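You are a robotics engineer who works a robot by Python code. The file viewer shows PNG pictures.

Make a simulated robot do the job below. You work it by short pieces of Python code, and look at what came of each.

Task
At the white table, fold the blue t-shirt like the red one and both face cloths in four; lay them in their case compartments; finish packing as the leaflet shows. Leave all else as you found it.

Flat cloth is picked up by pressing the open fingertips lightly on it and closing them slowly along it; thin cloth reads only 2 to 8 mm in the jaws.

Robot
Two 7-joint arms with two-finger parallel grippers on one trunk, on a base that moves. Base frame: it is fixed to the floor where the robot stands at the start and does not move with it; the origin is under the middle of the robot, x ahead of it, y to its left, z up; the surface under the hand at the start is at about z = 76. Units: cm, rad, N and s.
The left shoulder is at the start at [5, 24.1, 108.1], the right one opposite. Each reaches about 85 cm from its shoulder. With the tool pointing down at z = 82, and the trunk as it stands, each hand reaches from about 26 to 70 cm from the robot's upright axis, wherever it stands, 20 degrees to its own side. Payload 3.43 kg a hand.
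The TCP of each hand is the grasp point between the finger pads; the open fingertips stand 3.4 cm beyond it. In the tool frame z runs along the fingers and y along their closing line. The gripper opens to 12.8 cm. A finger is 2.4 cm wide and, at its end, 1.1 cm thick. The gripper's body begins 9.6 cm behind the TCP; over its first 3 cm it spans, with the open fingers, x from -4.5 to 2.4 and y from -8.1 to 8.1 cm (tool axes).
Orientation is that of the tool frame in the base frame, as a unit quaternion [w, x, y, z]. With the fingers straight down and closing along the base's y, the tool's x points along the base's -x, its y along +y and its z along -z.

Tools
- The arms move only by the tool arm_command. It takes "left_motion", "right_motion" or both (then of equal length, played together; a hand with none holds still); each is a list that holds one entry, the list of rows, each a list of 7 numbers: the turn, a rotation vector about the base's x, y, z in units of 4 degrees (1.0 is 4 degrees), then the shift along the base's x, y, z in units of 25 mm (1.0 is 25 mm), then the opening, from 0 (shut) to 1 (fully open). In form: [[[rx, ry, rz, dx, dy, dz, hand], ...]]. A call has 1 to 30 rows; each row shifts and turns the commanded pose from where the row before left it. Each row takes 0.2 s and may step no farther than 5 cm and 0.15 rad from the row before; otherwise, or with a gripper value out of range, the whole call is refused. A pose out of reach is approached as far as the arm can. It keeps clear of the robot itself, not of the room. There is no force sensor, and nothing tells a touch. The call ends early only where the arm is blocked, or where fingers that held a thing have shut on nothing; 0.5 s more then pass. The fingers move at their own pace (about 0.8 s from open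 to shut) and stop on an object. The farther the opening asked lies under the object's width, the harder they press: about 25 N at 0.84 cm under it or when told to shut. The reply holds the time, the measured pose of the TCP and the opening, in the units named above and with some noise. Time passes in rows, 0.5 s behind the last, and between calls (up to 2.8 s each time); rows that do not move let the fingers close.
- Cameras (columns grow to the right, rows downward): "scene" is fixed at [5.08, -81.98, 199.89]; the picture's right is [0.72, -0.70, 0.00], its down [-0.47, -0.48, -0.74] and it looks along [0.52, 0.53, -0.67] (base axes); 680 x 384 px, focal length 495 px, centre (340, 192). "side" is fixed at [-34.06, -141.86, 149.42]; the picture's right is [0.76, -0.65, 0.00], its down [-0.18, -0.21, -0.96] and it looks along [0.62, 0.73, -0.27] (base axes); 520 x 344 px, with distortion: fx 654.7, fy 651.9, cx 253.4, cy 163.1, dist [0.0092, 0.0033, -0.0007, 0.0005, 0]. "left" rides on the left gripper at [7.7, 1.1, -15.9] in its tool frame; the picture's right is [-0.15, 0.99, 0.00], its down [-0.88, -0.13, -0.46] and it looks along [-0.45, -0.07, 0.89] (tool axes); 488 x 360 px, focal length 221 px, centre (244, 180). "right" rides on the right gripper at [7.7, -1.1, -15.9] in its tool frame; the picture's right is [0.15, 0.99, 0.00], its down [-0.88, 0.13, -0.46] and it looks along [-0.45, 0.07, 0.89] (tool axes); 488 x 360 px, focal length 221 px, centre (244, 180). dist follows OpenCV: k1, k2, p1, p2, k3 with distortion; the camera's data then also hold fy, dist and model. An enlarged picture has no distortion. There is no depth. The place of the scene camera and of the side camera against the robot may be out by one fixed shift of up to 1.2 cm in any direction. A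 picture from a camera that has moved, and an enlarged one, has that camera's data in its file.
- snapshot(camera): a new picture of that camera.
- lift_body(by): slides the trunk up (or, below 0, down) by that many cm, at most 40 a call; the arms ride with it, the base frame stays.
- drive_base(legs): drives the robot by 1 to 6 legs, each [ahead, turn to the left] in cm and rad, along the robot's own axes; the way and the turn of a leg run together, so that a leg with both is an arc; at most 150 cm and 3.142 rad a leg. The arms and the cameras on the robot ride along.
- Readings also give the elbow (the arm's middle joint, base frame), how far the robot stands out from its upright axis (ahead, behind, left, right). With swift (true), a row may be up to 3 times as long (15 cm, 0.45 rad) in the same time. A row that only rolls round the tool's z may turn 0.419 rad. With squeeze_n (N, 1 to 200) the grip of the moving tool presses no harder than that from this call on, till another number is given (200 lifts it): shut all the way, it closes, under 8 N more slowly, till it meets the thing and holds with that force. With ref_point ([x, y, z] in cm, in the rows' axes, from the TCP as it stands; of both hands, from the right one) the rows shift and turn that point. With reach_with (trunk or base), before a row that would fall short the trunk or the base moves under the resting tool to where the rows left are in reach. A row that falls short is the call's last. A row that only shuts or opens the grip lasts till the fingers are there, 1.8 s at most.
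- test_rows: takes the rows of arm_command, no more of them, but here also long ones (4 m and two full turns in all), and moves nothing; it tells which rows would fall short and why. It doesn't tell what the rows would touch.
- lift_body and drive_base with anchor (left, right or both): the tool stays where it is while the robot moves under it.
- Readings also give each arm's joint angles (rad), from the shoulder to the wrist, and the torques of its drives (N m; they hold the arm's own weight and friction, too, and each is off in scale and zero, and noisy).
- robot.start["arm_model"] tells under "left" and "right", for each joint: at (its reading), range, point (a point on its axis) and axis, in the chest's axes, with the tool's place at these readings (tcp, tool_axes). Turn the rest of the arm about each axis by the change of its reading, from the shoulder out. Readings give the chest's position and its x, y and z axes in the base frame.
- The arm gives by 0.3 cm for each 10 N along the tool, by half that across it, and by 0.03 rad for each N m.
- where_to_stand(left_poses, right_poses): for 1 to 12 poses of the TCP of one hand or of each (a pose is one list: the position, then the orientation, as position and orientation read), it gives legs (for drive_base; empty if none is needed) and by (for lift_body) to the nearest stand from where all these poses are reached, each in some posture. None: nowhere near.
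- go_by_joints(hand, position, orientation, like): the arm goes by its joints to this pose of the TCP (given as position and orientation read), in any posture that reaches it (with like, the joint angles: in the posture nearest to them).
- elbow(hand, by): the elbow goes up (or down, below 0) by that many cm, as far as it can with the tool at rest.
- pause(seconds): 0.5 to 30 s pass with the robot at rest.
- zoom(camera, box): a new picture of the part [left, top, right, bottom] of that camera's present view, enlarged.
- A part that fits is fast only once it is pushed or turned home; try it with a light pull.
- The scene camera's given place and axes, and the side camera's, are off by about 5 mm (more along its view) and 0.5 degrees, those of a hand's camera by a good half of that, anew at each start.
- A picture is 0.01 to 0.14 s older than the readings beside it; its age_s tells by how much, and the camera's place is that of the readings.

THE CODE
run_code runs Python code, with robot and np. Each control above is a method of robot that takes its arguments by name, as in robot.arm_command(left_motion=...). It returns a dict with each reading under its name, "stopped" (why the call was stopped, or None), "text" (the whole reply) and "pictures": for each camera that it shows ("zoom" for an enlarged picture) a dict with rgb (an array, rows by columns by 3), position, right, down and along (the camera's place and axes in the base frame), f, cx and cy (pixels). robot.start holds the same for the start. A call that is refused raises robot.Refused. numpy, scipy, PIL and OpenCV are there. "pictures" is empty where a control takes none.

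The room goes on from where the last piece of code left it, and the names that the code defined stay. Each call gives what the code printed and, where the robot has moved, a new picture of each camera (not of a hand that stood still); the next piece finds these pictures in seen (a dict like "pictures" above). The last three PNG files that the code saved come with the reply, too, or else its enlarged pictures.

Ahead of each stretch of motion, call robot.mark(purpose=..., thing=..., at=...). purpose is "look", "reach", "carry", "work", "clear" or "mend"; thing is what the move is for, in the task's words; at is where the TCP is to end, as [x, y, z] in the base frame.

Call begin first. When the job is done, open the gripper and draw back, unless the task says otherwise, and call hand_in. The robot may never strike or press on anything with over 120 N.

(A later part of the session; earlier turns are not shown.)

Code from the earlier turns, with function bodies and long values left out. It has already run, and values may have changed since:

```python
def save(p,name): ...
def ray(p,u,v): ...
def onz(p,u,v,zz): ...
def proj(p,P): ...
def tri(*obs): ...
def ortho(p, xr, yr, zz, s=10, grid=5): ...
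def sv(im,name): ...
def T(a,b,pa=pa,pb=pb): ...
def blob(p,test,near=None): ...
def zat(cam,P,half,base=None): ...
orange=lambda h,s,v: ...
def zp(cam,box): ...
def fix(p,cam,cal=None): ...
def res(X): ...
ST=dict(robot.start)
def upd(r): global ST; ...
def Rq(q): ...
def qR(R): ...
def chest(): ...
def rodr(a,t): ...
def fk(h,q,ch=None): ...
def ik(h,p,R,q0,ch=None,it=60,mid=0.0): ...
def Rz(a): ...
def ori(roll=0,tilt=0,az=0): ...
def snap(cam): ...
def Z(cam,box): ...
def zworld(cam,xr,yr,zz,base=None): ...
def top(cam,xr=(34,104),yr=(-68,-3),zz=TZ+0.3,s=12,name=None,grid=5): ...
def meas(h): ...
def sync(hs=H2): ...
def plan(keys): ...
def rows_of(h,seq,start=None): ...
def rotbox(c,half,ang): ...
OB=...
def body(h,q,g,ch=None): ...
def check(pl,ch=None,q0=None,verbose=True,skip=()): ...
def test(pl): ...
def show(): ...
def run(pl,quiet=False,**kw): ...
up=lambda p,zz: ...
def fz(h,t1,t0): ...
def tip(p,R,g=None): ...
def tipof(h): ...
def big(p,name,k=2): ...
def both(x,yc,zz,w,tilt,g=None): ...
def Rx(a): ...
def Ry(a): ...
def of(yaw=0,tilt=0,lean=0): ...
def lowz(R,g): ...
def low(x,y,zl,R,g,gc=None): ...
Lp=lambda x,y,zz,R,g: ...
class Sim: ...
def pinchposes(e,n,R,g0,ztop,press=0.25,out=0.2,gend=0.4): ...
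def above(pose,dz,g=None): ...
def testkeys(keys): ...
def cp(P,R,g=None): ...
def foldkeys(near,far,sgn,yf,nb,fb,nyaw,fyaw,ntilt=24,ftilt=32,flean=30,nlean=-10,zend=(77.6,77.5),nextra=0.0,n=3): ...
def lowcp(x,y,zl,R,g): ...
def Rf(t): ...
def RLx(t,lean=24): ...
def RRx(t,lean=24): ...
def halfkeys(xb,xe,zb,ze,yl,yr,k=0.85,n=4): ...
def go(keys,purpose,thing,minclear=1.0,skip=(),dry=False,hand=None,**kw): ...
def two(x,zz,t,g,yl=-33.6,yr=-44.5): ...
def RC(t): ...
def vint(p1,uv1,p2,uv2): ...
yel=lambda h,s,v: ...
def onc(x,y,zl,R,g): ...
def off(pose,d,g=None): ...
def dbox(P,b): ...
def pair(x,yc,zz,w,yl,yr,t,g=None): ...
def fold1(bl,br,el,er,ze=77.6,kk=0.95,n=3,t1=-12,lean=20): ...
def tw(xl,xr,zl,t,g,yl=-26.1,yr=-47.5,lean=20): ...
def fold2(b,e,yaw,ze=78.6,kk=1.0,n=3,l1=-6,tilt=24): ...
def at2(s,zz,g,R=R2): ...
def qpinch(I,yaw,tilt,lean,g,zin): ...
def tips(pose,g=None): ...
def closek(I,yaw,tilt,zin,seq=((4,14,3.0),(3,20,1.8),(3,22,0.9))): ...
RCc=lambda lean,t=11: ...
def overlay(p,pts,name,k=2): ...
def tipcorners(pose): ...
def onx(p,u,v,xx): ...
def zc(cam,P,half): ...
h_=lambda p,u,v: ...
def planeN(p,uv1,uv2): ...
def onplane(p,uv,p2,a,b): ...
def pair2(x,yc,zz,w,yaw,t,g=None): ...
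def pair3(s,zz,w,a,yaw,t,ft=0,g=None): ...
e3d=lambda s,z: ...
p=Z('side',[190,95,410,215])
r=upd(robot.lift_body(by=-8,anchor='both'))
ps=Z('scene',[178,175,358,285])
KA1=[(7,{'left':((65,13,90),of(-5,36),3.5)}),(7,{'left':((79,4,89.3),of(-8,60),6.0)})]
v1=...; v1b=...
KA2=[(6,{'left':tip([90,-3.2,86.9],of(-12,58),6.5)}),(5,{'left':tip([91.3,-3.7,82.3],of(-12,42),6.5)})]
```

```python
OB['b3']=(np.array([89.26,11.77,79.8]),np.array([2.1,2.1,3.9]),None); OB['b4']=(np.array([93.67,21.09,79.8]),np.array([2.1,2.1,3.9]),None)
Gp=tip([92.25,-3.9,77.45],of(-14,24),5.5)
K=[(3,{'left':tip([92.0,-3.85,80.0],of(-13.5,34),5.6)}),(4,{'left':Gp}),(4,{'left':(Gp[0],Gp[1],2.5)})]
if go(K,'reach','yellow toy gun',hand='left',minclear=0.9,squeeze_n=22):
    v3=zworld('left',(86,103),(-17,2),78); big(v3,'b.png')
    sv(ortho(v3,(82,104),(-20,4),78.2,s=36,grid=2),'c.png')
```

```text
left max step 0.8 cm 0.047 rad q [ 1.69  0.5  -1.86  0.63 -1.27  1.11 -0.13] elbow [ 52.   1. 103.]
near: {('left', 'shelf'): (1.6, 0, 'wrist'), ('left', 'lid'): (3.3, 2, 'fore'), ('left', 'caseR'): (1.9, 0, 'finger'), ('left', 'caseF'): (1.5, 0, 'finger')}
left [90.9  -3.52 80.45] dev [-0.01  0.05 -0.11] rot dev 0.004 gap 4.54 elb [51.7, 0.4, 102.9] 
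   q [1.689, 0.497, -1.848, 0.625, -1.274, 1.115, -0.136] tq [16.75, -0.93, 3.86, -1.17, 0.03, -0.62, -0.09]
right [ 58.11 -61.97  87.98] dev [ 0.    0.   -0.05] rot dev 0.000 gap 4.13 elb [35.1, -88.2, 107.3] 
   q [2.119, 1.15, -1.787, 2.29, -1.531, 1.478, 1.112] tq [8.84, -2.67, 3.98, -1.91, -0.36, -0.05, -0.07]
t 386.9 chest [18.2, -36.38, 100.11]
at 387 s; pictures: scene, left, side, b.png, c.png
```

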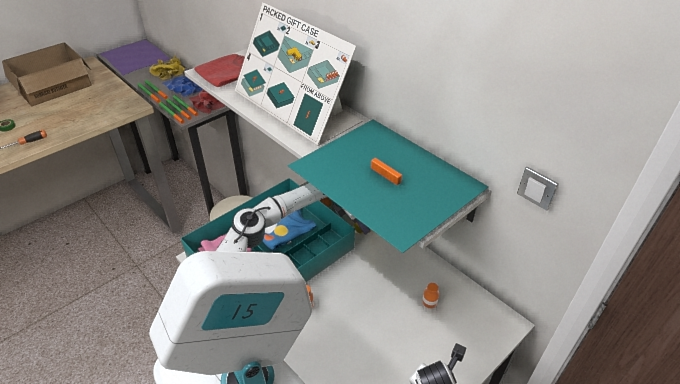

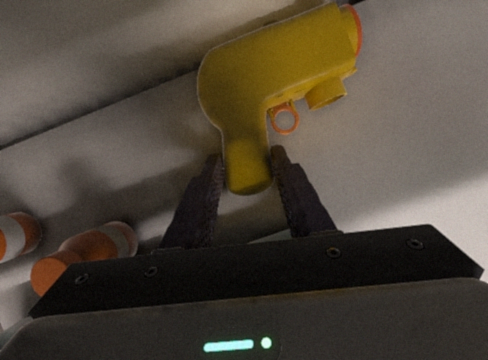

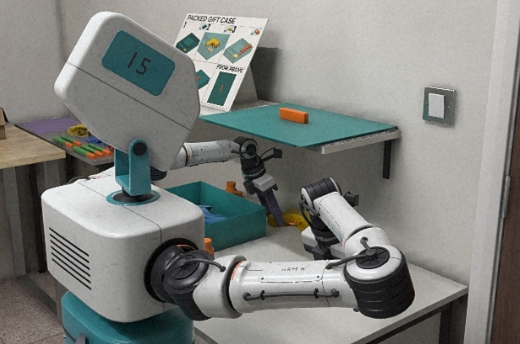

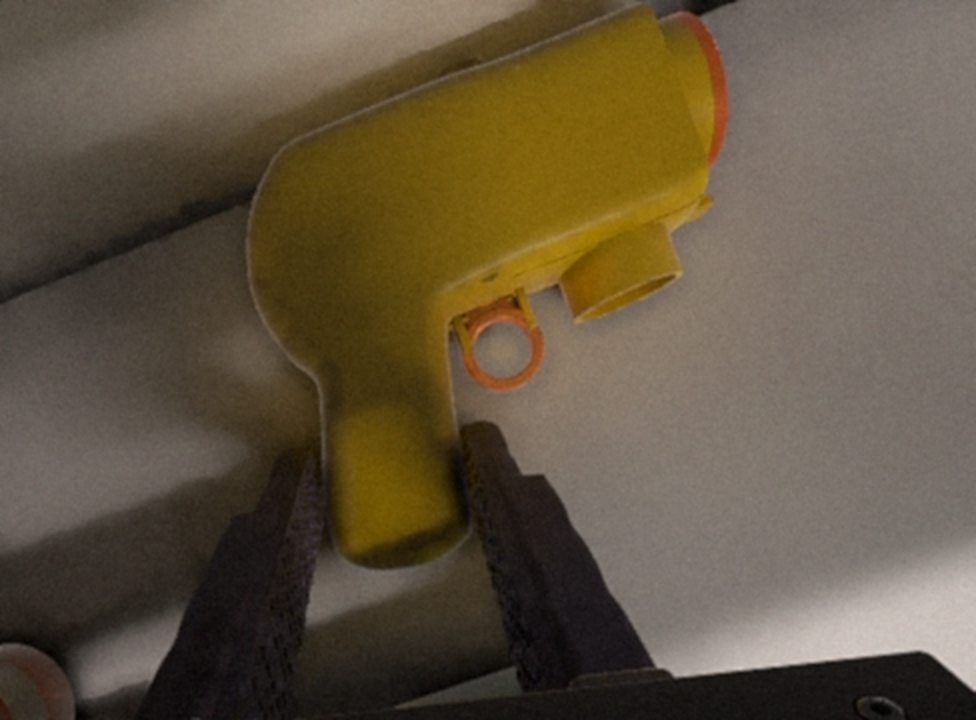

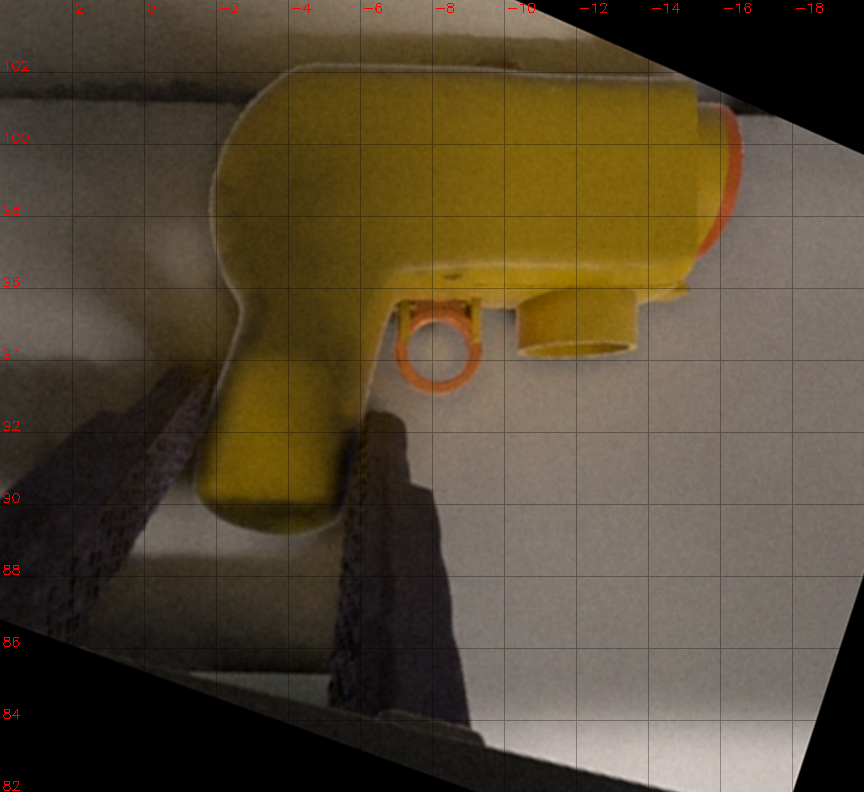

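```python
r=robot.snapshot(camera='left'); print({k:v for k,v in r.items() if k not in('pictures','text')}); print(r['text'][:600])
v3=zc('left',[92,-3.8,78],4.5); big(v3,'b.png')
```

```text
{'stopped': None, 'taken': ''}
taken
at 387 s; pictures: b.png
```

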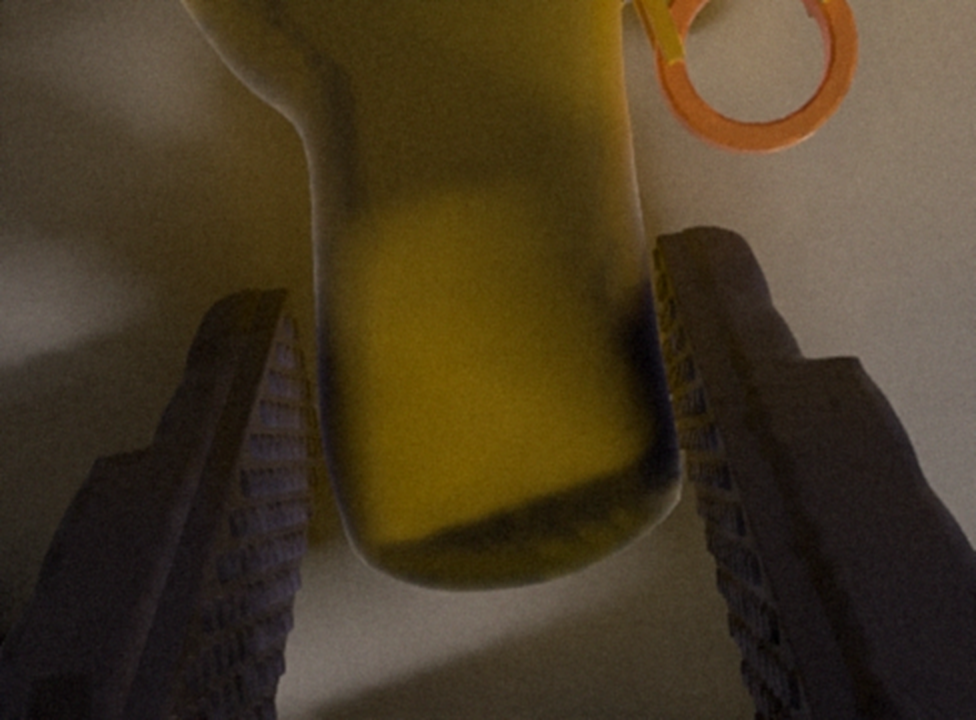

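```python
go([(1,{'left':(None,None,0)})],'reach','yellow toy gun',hand='left',minclear=0.9,squeeze_n=22)
v3=zc('left',[92,-3.8,78],4.5); big(v3,'b.png')
sv(ortho(zworld('left',(86,103),(-17,2),78),(82,104),(-20,4),78.2,s=36,grid=2),'c.png')
```

```text
left max step 0.0 cm 0.000 rad q [ 1.69  0.5  -1.85  0.63 -1.28  1.11 -0.13] elbow [ 52.   1. 103.]
near: {('left', 'shelf'): (1.9, 0, 'wrist'), ('left', 'lid'): (3.6, 0, 'wrist'), ('left', 'caseR'): (3.7, 0, 'body'), ('left', 'caseF'): (2.6, 0, 'finger')}
left [90.9  -3.52 80.45] dev [-0.01  0.05 -0.11] rot dev 0.004 gap 4.54 elb [51.7, 0.4, 102.9] 
   q [1.689, 0.497, -1.848, 0.625, -1.274, 1.115, -0.136] tq [16.79, -1.3, 3.86, -1.43, -0.01, -0.55, -0.13]
right [ 58.11 -61.97  87.98] dev [ 0.    0.   -0.05] rot dev 0.000 gap 4.13 elb [35.1, -88.2, 107.3] 
   q [2.121, 1.15, -1.787, 2.29, -1.531, 1.478, 1.112] tq [8.64, -2.97, 4.05, -1.78, -0.35, -0.1, -0.09]
t 387.3 chest [18.2, -36.38, 100.11]
at 387 s; pictures: scene, side, b.png, c.png
```

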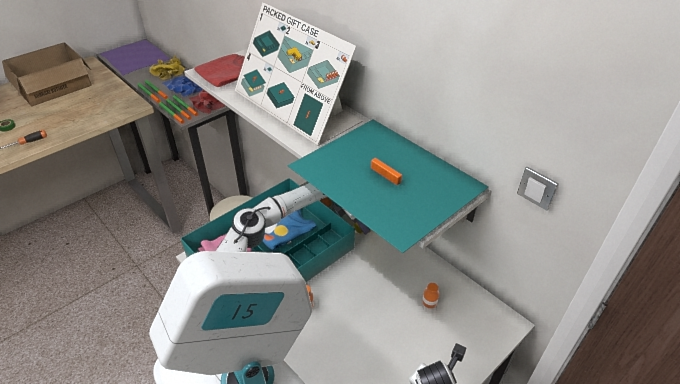

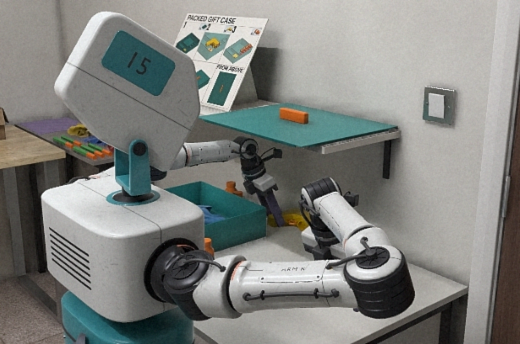

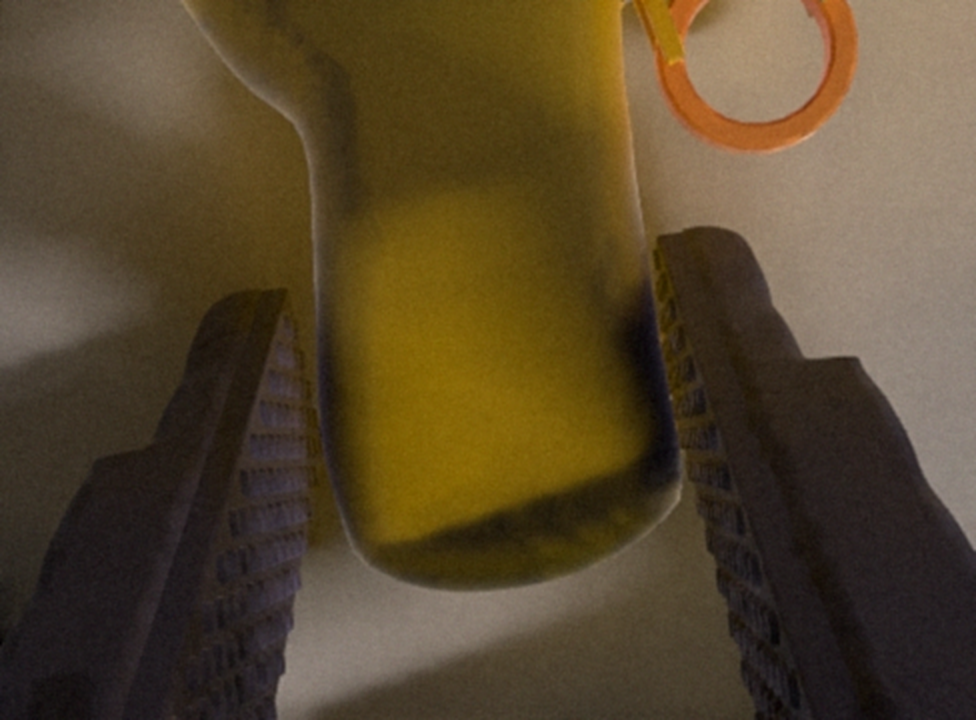

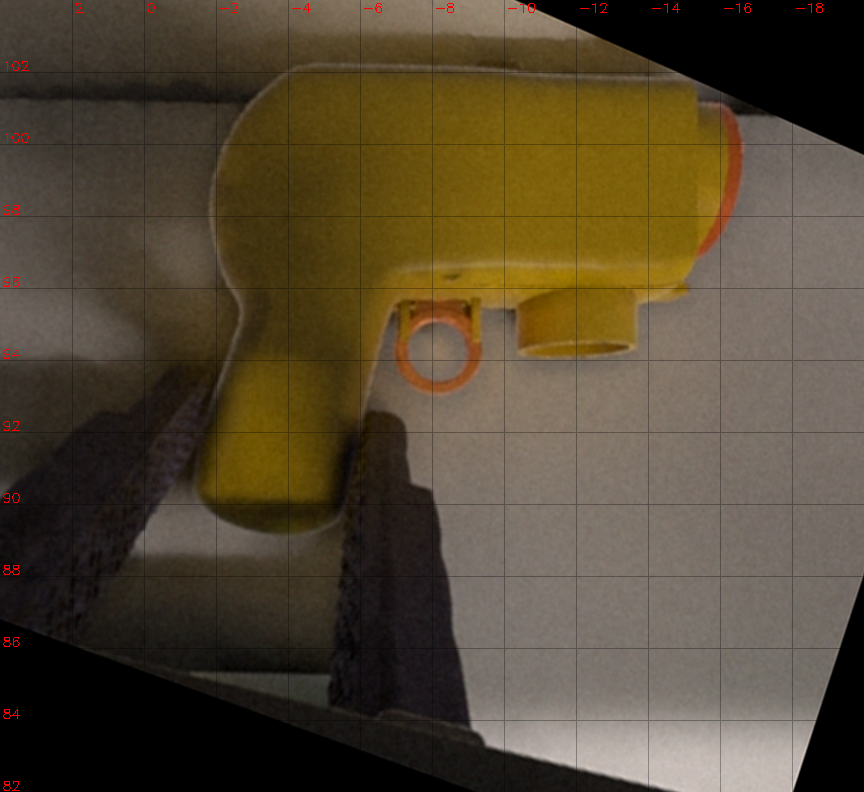

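```python
KC1=[(3,{'left':tip([91.9,-3.9,79.3],of(-14,31))}),(6,{'left':tip([91.8,-3.8,85],of(-14,55))}),(4,{'left':tip([89.8,-3.6,89.5],of(-14,69))})]
if go(KC1,'carry','yellow toy gun',hand='left',minclear=0.9):
    v4=snap('left'); big(v4,'b.png')
    p=zc('side',[90,-5,92],14); big(p,'a.png')
```

```text
left max step 1.2 cm 0.070 rad q [ 1.76  1.15 -1.85  1.65 -2.24  0.35  0.8 ] elbow [ 38.  15. 102.]
near: {('left', 'shelf'): (1.6, 2, 'wrist'), ('left', 'lid'): (3.2, 2, 'fore'), ('left', 'caseR'): (3.9, 0, 'body'), ('left', 'caseF'): (1.9, 4, 'finger')}
left [86.65 -2.84 90.63] dev [-0.07 -0.01 -0.09] rot dev 0.006 gap 4.54 elb [38.1, 15.0, 102.49] 
   q [1.772, 1.148, -1.868, 1.648, -2.241, 0.344, 0.808] tq [12.23, -2.09, 8.16, -0.34, -0.42, -1.18, -0.05]
right [ 58.12 -61.99  87.96] dev [ 0.01 -0.02 -0.07] rot dev 0.000 gap 4.13 elb [35.1, -88.2, 107.3] 
   q [2.119, 1.15, -1.789, 2.292, -1.532, 1.477, 1.114] tq [9.19, -2.87, 3.89, -1.85, -0.39, -0.08, -0.1]
t 390.4 chest [18.21, -36.39, 100.17]
at 390 s; pictures: scene, left, side, b.png, a.png
```

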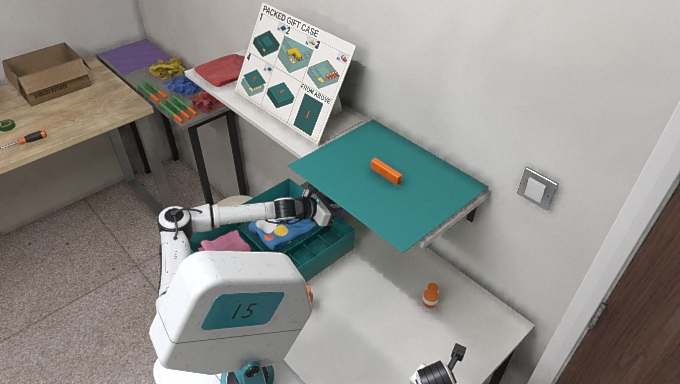

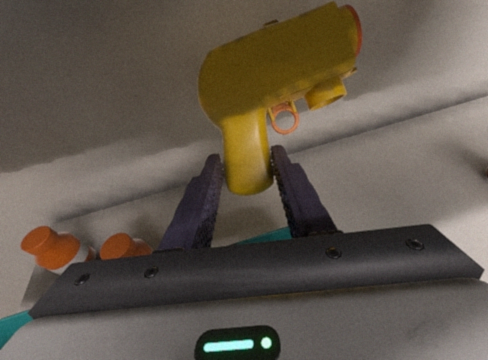

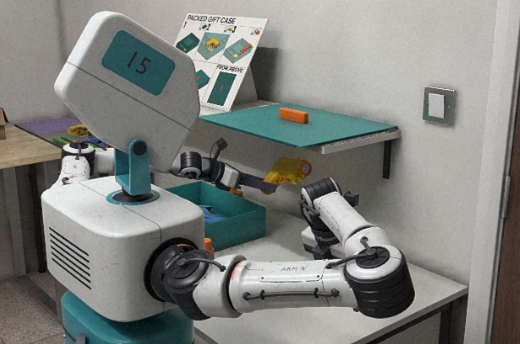

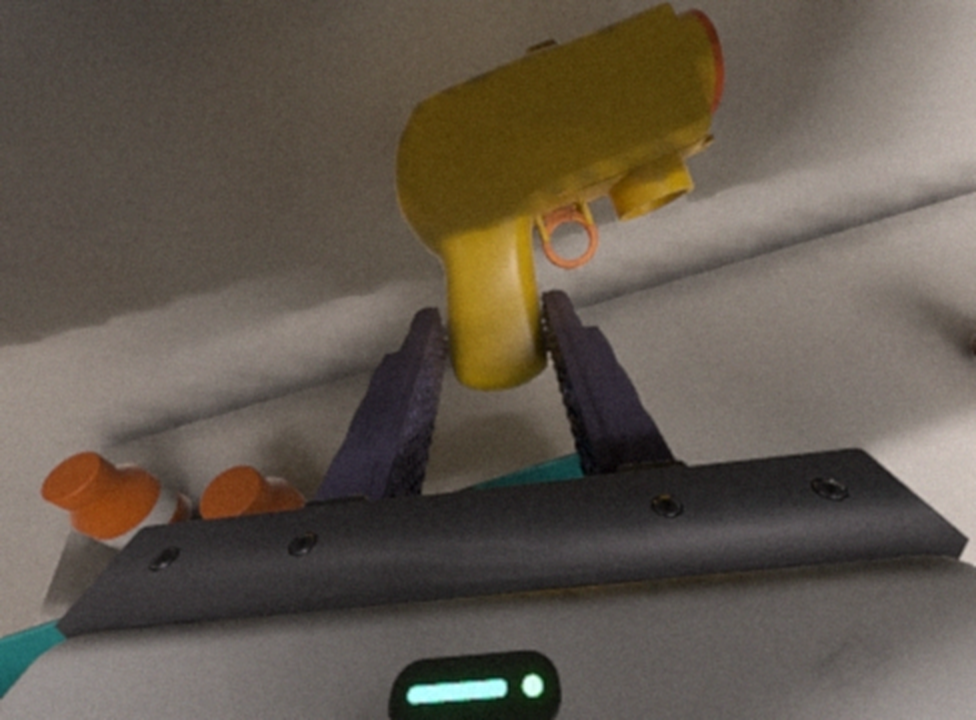

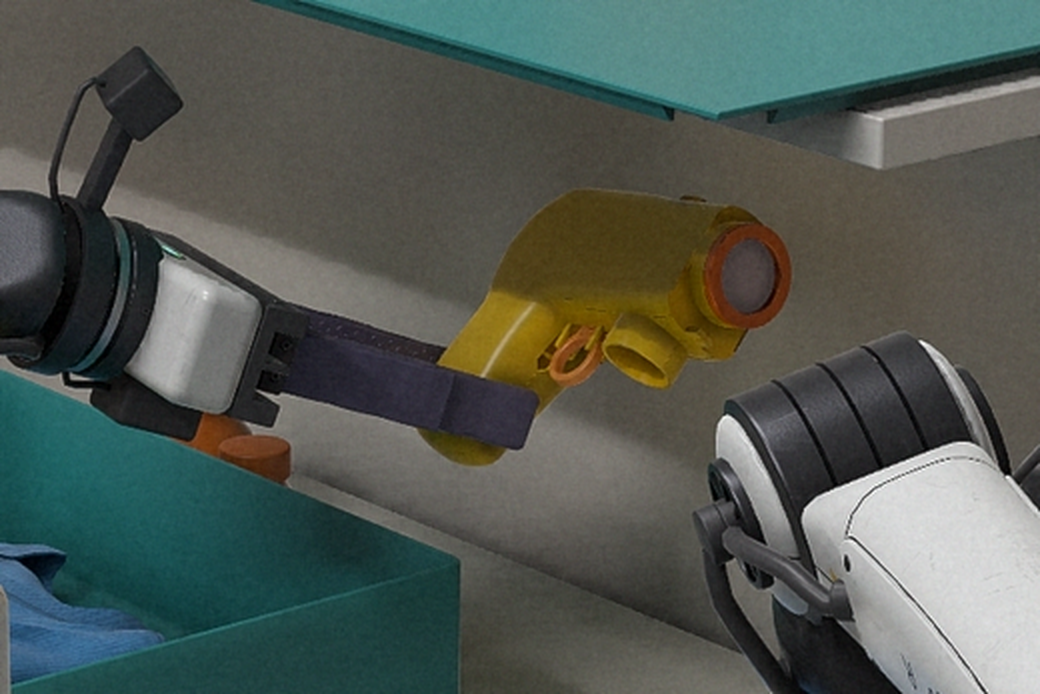

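```python
GP=np.array([47.9,5.25,77.8]); RG=of(-11,23)
KC2=[(6,{'left':tip([74,-1,89.8],of(-13,65))}),(7,{'left':tip([57,3,89.5],of(-12,38))}),(6,{'left':tip([48.6,5.2,87.3],of(-11,23.5))})]
with Sim() as s: s.go(KC2); s.go([(9,{'left':tip(GP,RG,4.54)})])
if go(KC2,'carry','yellow toy gun',hand='left',minclear=0.9):
    v4=snap('left'); big(v4,'b.png')
    im=top('left',xr=(40,64),yr=(-10,14),zz=76.35,s=34,grid=2,name='a.png')
    im=top('left',xr=(40,64),yr=(-10,14),zz=88.0,s=34,grid=2,name='c.png')
```

```text
left max step 2.8 cm 0.067 rad q [ 2.01  1.97 -1.38  2.35 -1.36  1.71  0.24] elbow [15. 17. 96.]
near: {('left', 'shelf'): (3.6, 0, 'cam'), ('left', 'lid'): (3.7, 1, 'cam'), ('left', 'caseF'): (3.9, 1, 'finger')}
left max step 1.1 cm 0.001 rad q [ 1.92  2.15 -1.68  2.46 -1.6   1.44  0.14] elbow [10. 15. 95.]
near: {('left', 'caseN'): (0.6, 8, 'finger'), ('left', 'div3'): (0.6, 8, 'finger')}
left max step 2.8 cm 0.067 rad q [ 2.01  1.97 -1.38  2.35 -1.36  1.71  0.24] elbow [15. 17. 96.]
near: {('left', 'shelf'): (3.6, 0, 'cam'), ('left', 'lid'): (3.7, 1, 'cam'), ('left', 'caseF'): (3.9, 1, 'finger')}
left [47.19  5.47 90.39] dev [-0.08  0.01 -0.03] rot dev 0.008 gap 4.54 elb [14.6, 17.1, 96.0] 
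   q [2.03, 1.967, -1.396, 2.351, -1.354, 1.721, 0.237] tq [1.41, -5.78, 4.69, -1.47, -0.23, -0.73, -0.06]
right [ 58.11 -61.97  87.97] dev [ 0.    0.   -0.06] rot dev 0.000 gap 4.13 elb [35.1, -88.2, 107.3] 
   q [2.117, 1.15, -1.789, 2.292, -1.534, 1.477, 1.114] tq [8.53, -2.59, 3.8, -1.55, -0.32, -0.09, -0.11]
t 394.6 chest [18.2, -36.38, 100.2]
at 395 s; pictures: scene, left, side, b.png, a.png, c.png
```

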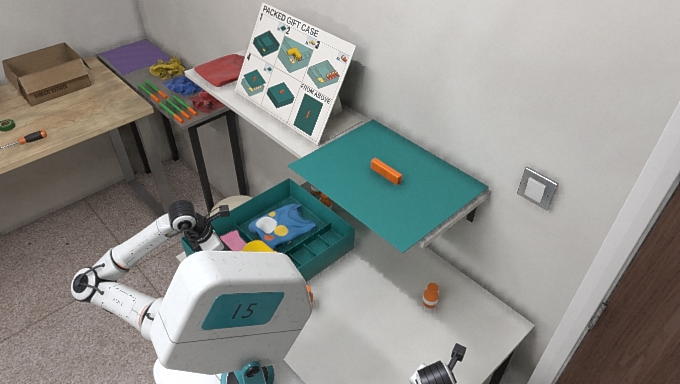

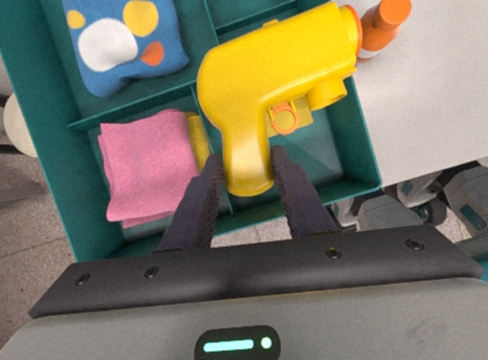

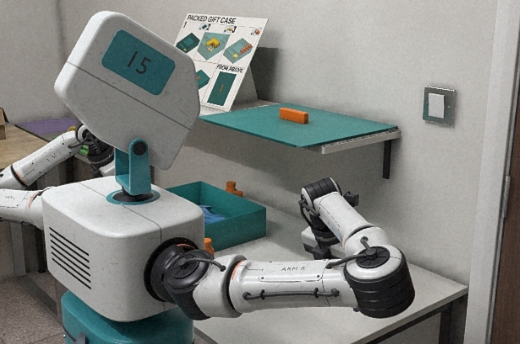

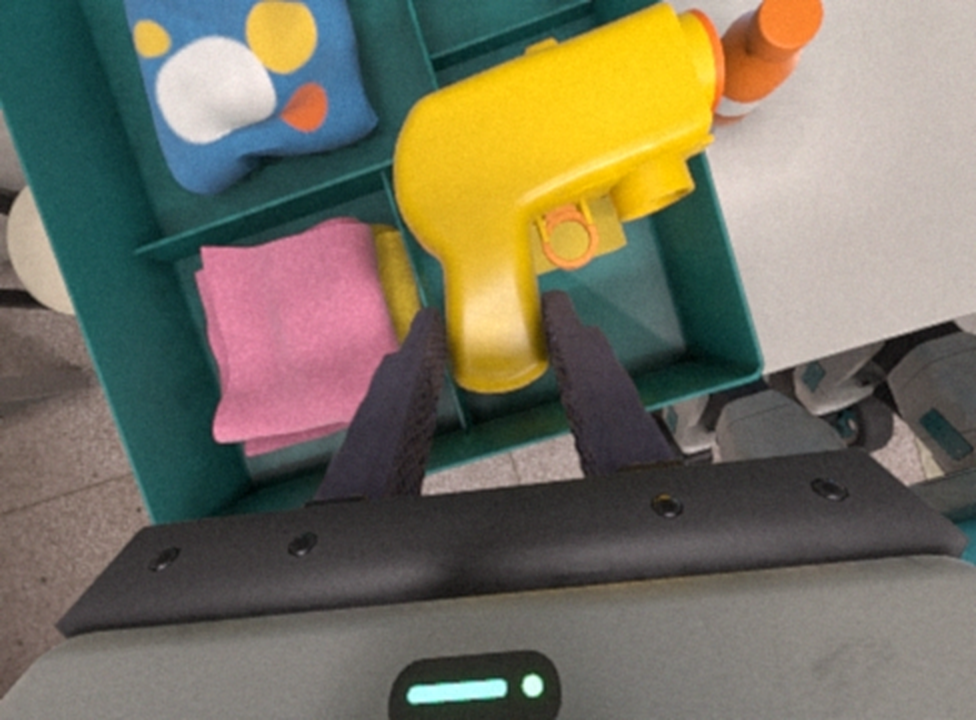

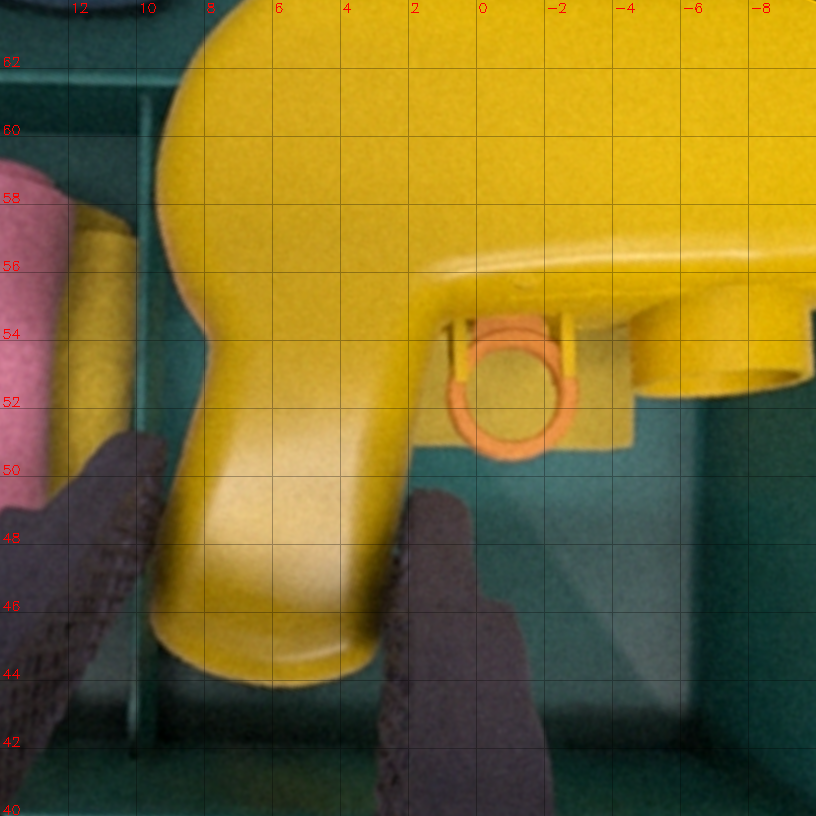

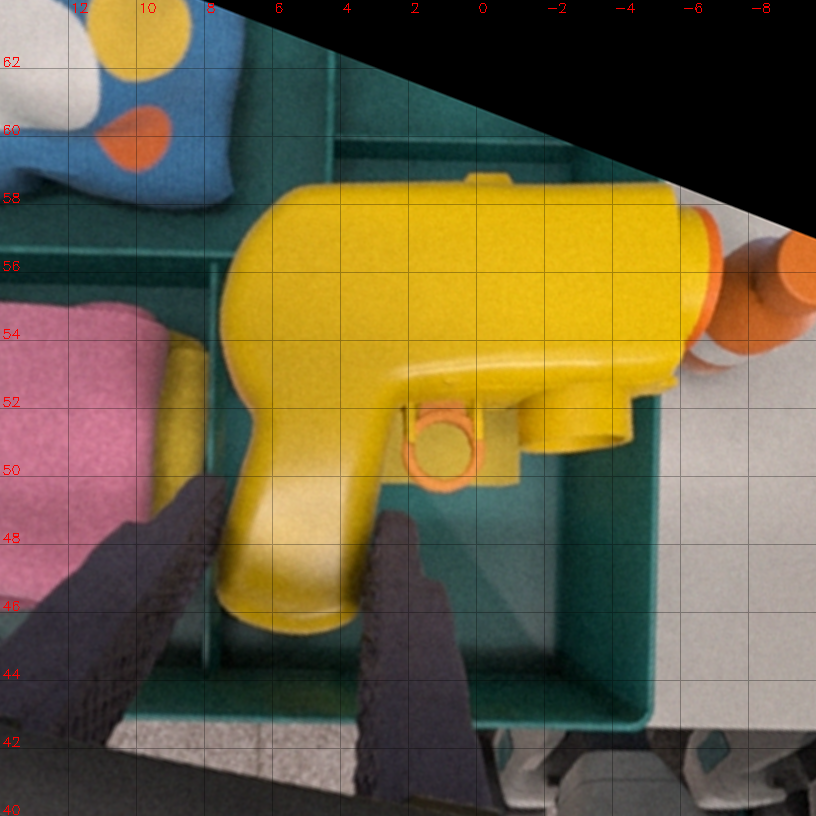

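```python
GP=np.array([47.85,5.45,77.85])
if go([(3,{'left':tip([48.3,5.5,84.8],of(-11,23.2))}),(5,{'left':tip([47.9,5.45,79.2],RG)}),(3,{'left':tip(GP,RG)})],'carry','yellow toy gun',hand='left',minclear=0.3,skip=('div3',)):
    v4=snap('left'); big(v4,'b.png')
    im=top('left',xr=(40,64),yr=(-10,14),zz=78.6,s=34,grid=2,name='a.png')
```

```text
left max step 1.3 cm 0.002 rad q [ 1.94  2.15 -1.69  2.45 -1.6   1.45  0.13] elbow [10. 15. 94.]
near: {('left', 'caseN'): (0.9, 10, 'finger')}
left [46.45  5.71 80.97] dev [-0.1   0.01 -0.01] rot dev 0.004 gap 4.54 elb [9.4, 14.7, 94.2] 
   q [1.944, 2.161, -1.688, 2.454, -1.599, 1.452, 0.124] tq [-0.07, -3.97, 4.26, 0.2, -0.3, -0.73, -0.11]
right [ 58.11 -61.97  87.98] dev [ 0.    0.   -0.05] rot dev 0.000 gap 4.13 elb [35.1, -88.2, 107.3] 
   q [2.119, 1.15, -1.789, 2.29, -1.532, 1.477, 1.114] tq [8.11, -2.13, 3.84, -1.6, -0.36, -0.11, -0.13]
t 397.2 chest [18.19, -36.39, 100.15]
at 397 s; pictures: scene, left, side, b.png, a.png
```

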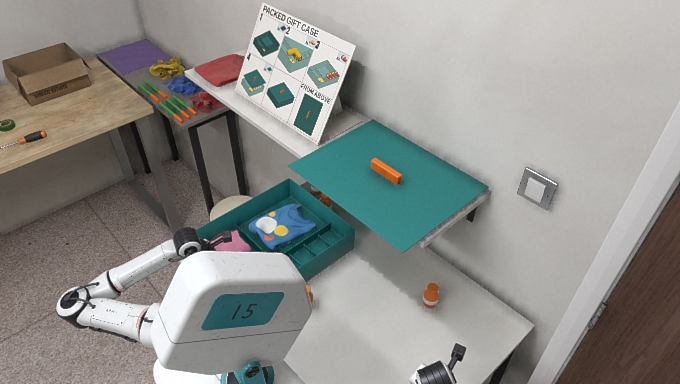

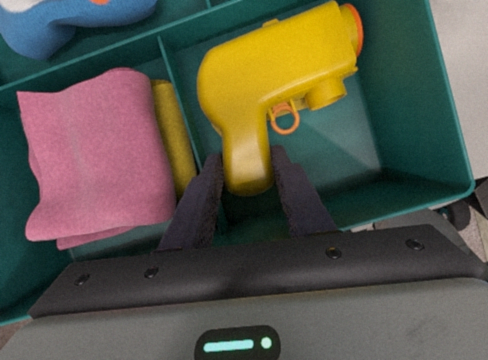

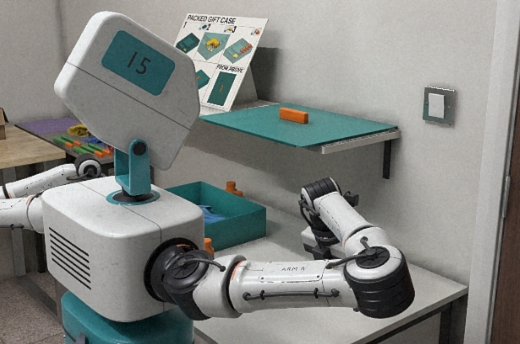

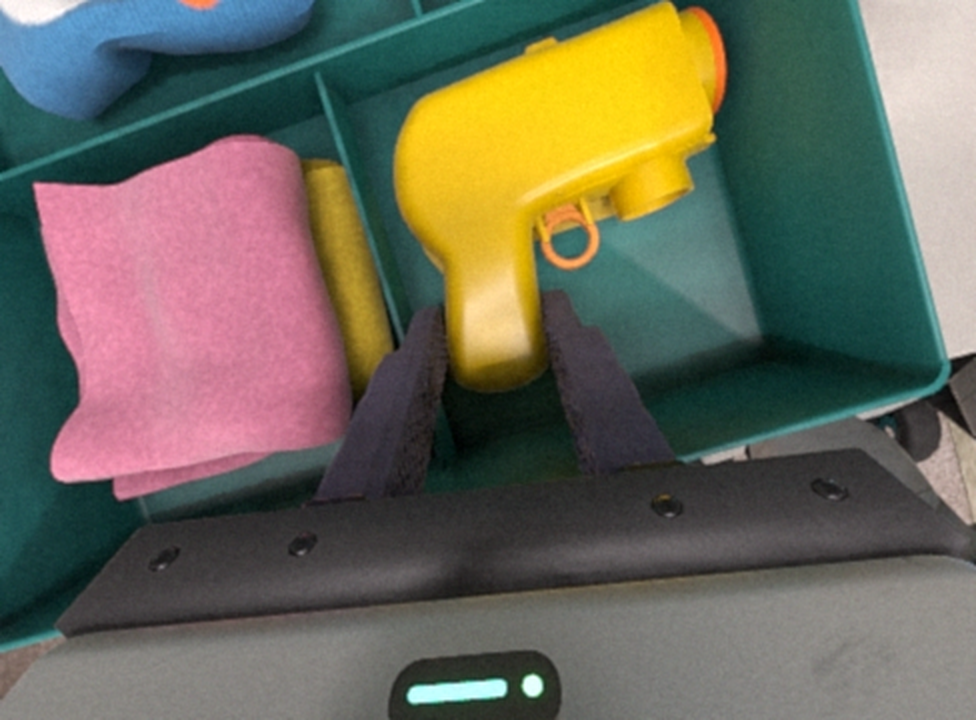

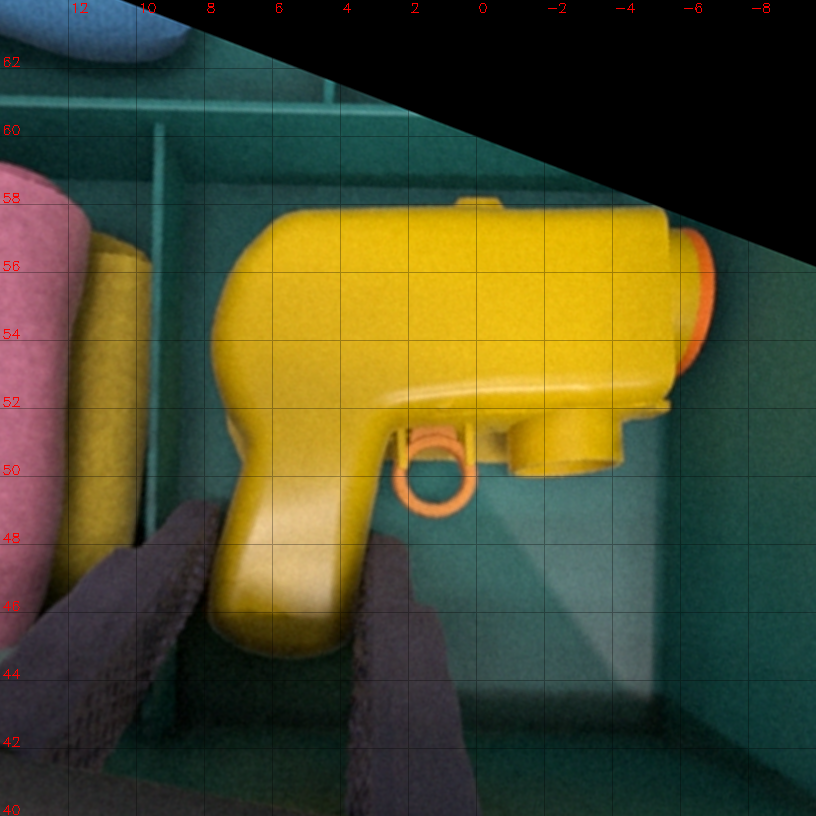

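```python
K=[(1,{'left':tip(GP+[0,0,-0.15],RG,0)}),(1,{'left':tip(GP+[0,-0.02,-0.15],RG,5.2)}),(2,{'left':tip(GP+[0,-0.05,-0.15],RG,5.2)})]
ok=go(K,'clear','yellow toy gun',hand='left',minclear=0.3,skip=('div3',))
if ok and ST['left_finger_gap']>4.95:
    go([(4,{'left':tip([47.85,5.35,82],RG,5.25)}),(4,{'left':tip([49.5,4.5,87.3],of(-11,24),6.0)})],'clear','yellow toy gun',hand='left',minclear=0.3,skip=('div3',))
im=top('left',xr=(40,64),yr=(-10,14),zz=78.6,s=34,grid=2,name='a.png')
im=top('scene',xr=(56,88),yr=(-12,10),zz=76.35,s=26,grid=2,name='b.png')
```

```text
left max step 0.2 cm 0.000 rad q [ 1.94  2.15 -1.69  2.45 -1.61  1.45  0.13] elbow [10. 15. 94.]
near: {('left', 'caseN'): (0.4, 1, 'finger')}
left [46.43  5.56 80.82] dev [-0.12 -0.09 -0.01] rot dev 0.005 gap 5.09 elb [9.49, 14.8, 94.4] 
   q [1.939, 2.154, -1.691, 2.461, -1.607, 1.452, 0.138] tq [-0.46, -4.31, 4.3, -0.45, -0.81, -0.59, -0.08]
right [ 58.09 -61.99  87.97] dev [-0.02 -0.02 -0.06] rot dev 0.000 gap 4.13 elb [35.1, -88.2, 107.3] 
   q [2.119, 1.15, -1.789, 2.29, -1.532, 1.477, 1.114] tq [8.65, -2.9, 3.92, -1.9, -0.38, -0.08, -0.08]
t 398.3 chest [18.18, -36.41, 100.14]
left max step 1.6 cm 0.004 rad q [ 2.03  1.94 -1.41  2.36 -1.37  1.69  0.27] elbow [15. 17. 96.]
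near: {('left', 'caseN'): (0.8, 0, 'finger')}
left [48.12  4.72 90.31] dev [-0.02 -0.04 -0.1 ] rot dev 0.007 gap 5.86 elb [15.4, 17.5, 96.5] 
   q [2.009, 1.934, -1.395, 2.354, -1.363, 1.691, 0.278] tq [1.33, -4.56, 4.22, -1.16, -0.26, -0.65, -0.15]
right [ 58.1  -61.96  87.99] dev [-0.01  0.01 -0.04] rot dev 0.002 gap 4.13 elb [35.1, -88.2, 107.3] 
   q [2.121, 1.15, -1.787, 2.29, -1.531, 1.478, 1.112] tq [8.46, -2.8, 3.84, -1.95, -0.39, -0.07, -0.1]
t 400.4 chest [18.19, -36.38, 100.09]
at 400 s; pictures: scene, left, side, a.png, b.png
```

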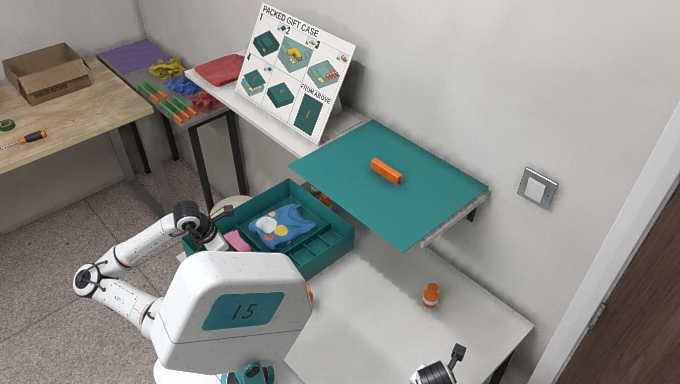

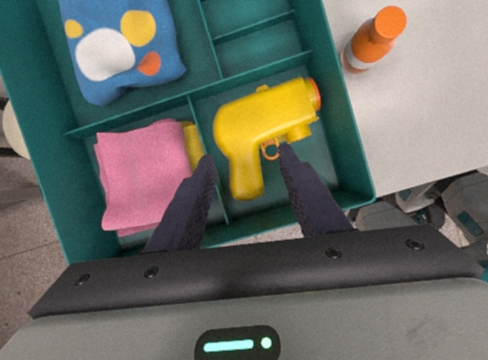

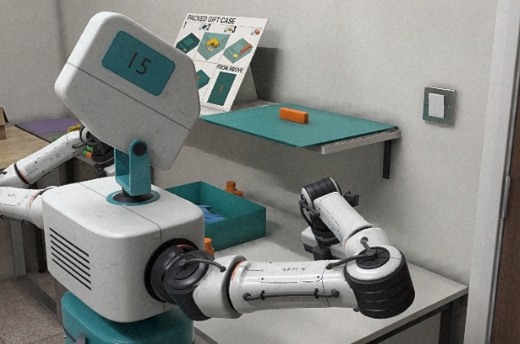

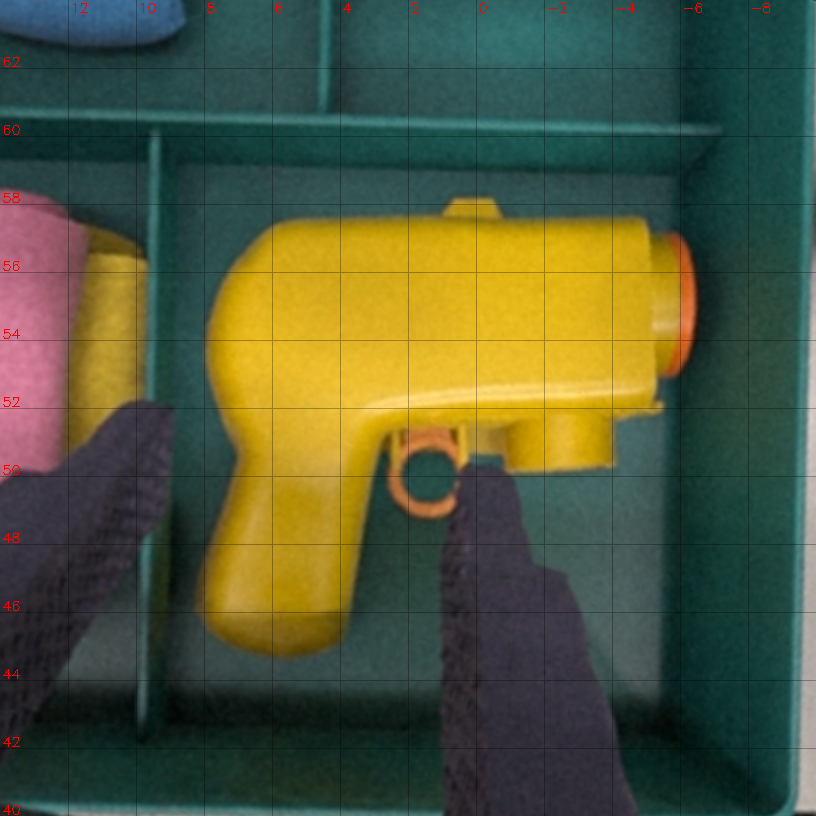

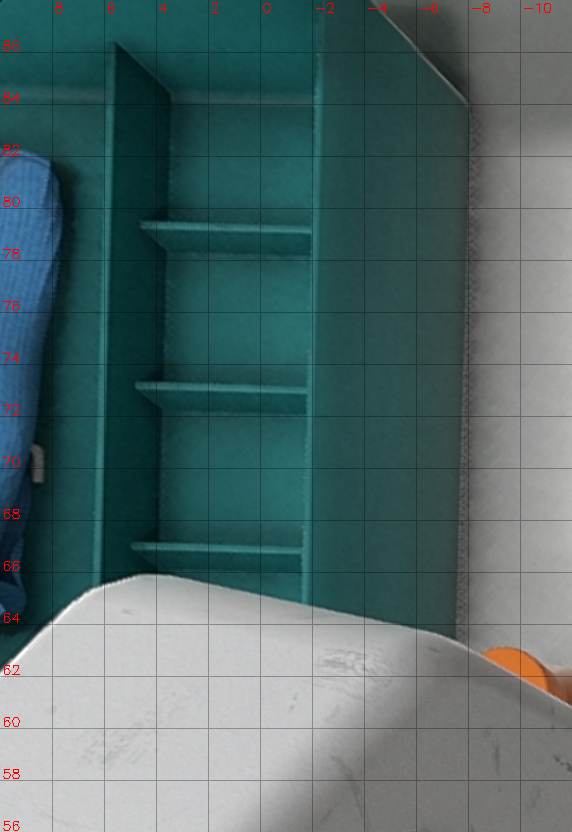

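```python
im=top('left',xr=(52,76),yr=(-18,8),zz=76.35,s=32,grid=2,name='a.png')
pb=zc('scene',[85,-38.4,80],5.5); big(pb,'b.png')
pc=zc('side',[85,-38.4,80],5.5)
pl_=zc('left',[58.3,-13.66,80],6); big(pl_,'c.png')
print(pl_['position'])
```

```text
[ 48.78177813   3.69091689 107.51706665]
at 400 s; pictures: a.png, b.png, c.png
```

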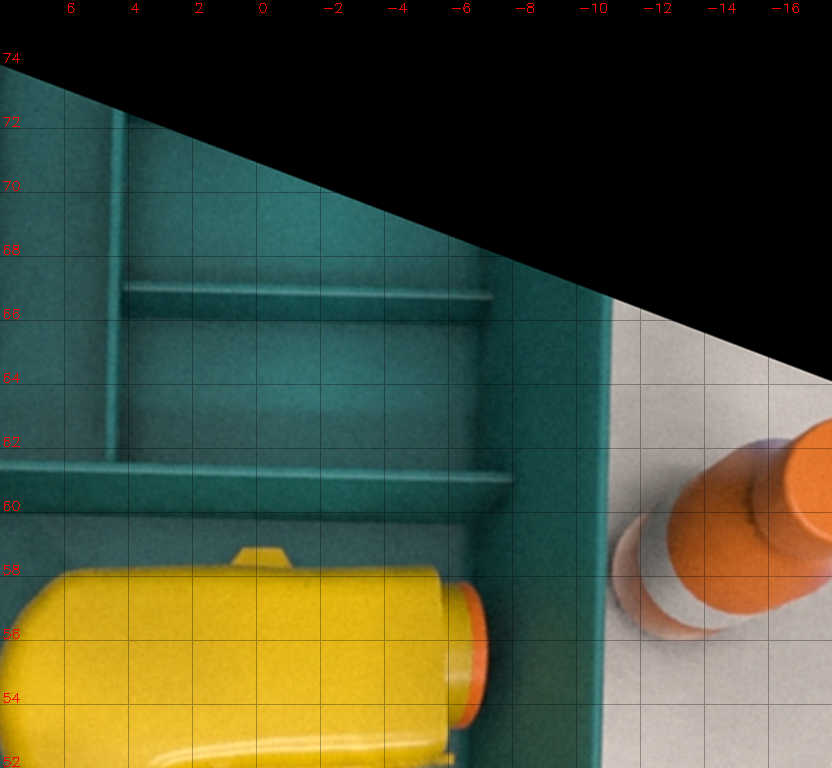

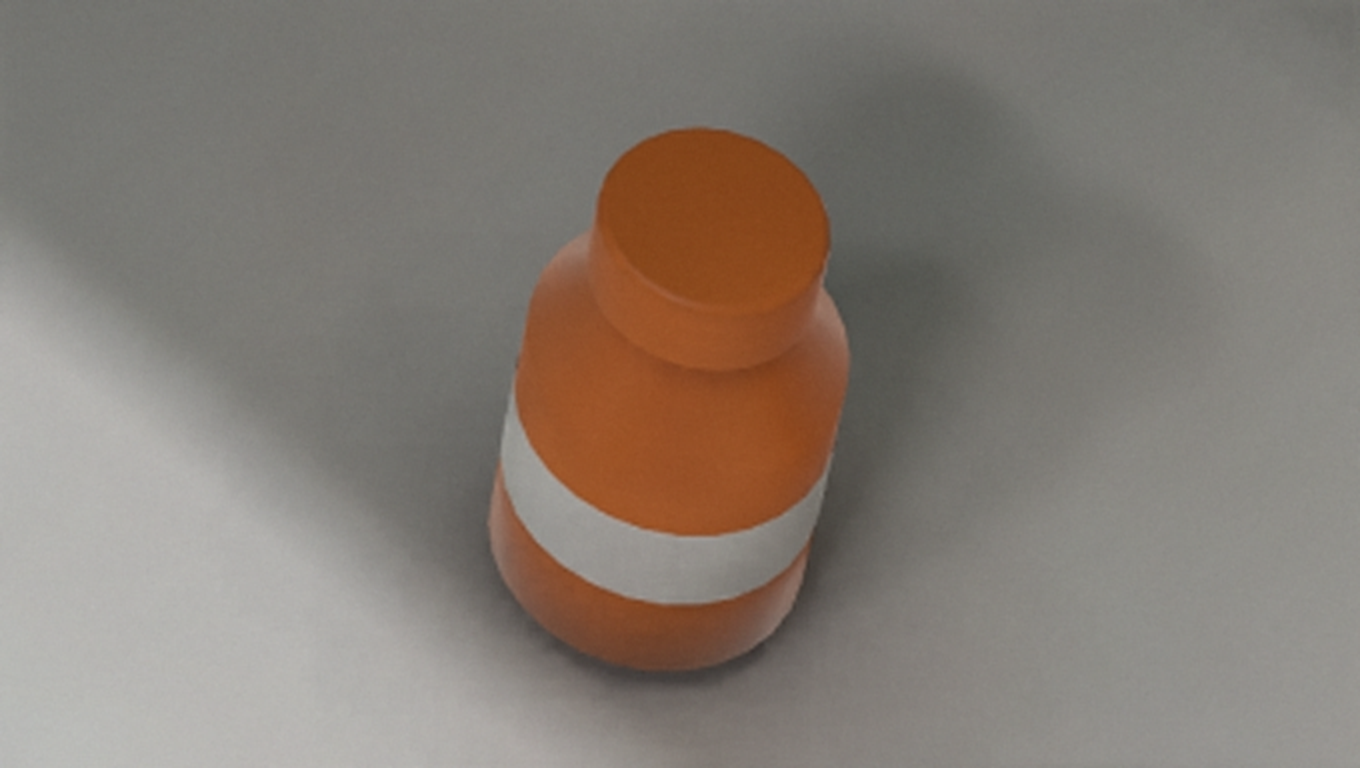

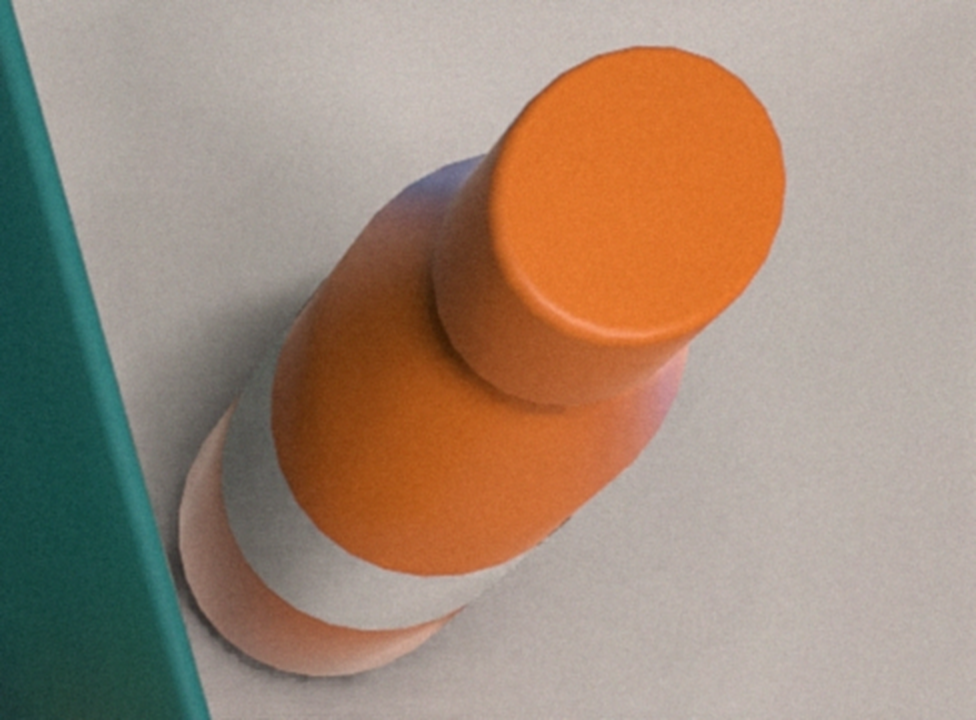

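```python
print('b1',onz(pl_,640/2,190/2,83.7).round(2),'b2',onz(pb,713/2,218/2,83.7).round(2))
def circ(c,r,z,n=40): a=np.linspace(0,2*np.pi,n,endpoint=False); return [[c[0]+r*np.cos(t),c[1]+r*np.sin(t),z] for t in a]
def bmodel(c): return circ(c,2.1,76.3)+circ(c,2.1,80.8)+circ(c,1.5,82.3)+circ(c,1.5,83.65)
c1=onz(pl_,640/2,190/2,83.7)[:2]; c2b=onz(pb,713/2,218/2,83.7)[:2]
overlay(pl_,bmodel(c1),'a.png'); overlay(pb,bmodel(c2b),'b.png')
c3=onz(v1b,650/2,263/2,83.7)[:2]; c4=onz(v1b,178/2,208/2,83.7)[:2]; print(c3,c4)
overlay(v1b,bmodel(c3)+bmodel(c4),'c.png')
```

```text
b1 [ 58.17 -13.31  83.7 ] b2 [ 84.99 -38.35  83.7 ]
[89.30474196 11.77884845] [93.81399456 21.1430461 ]
at 400 s; pictures: a.png, b.png, c.png
```

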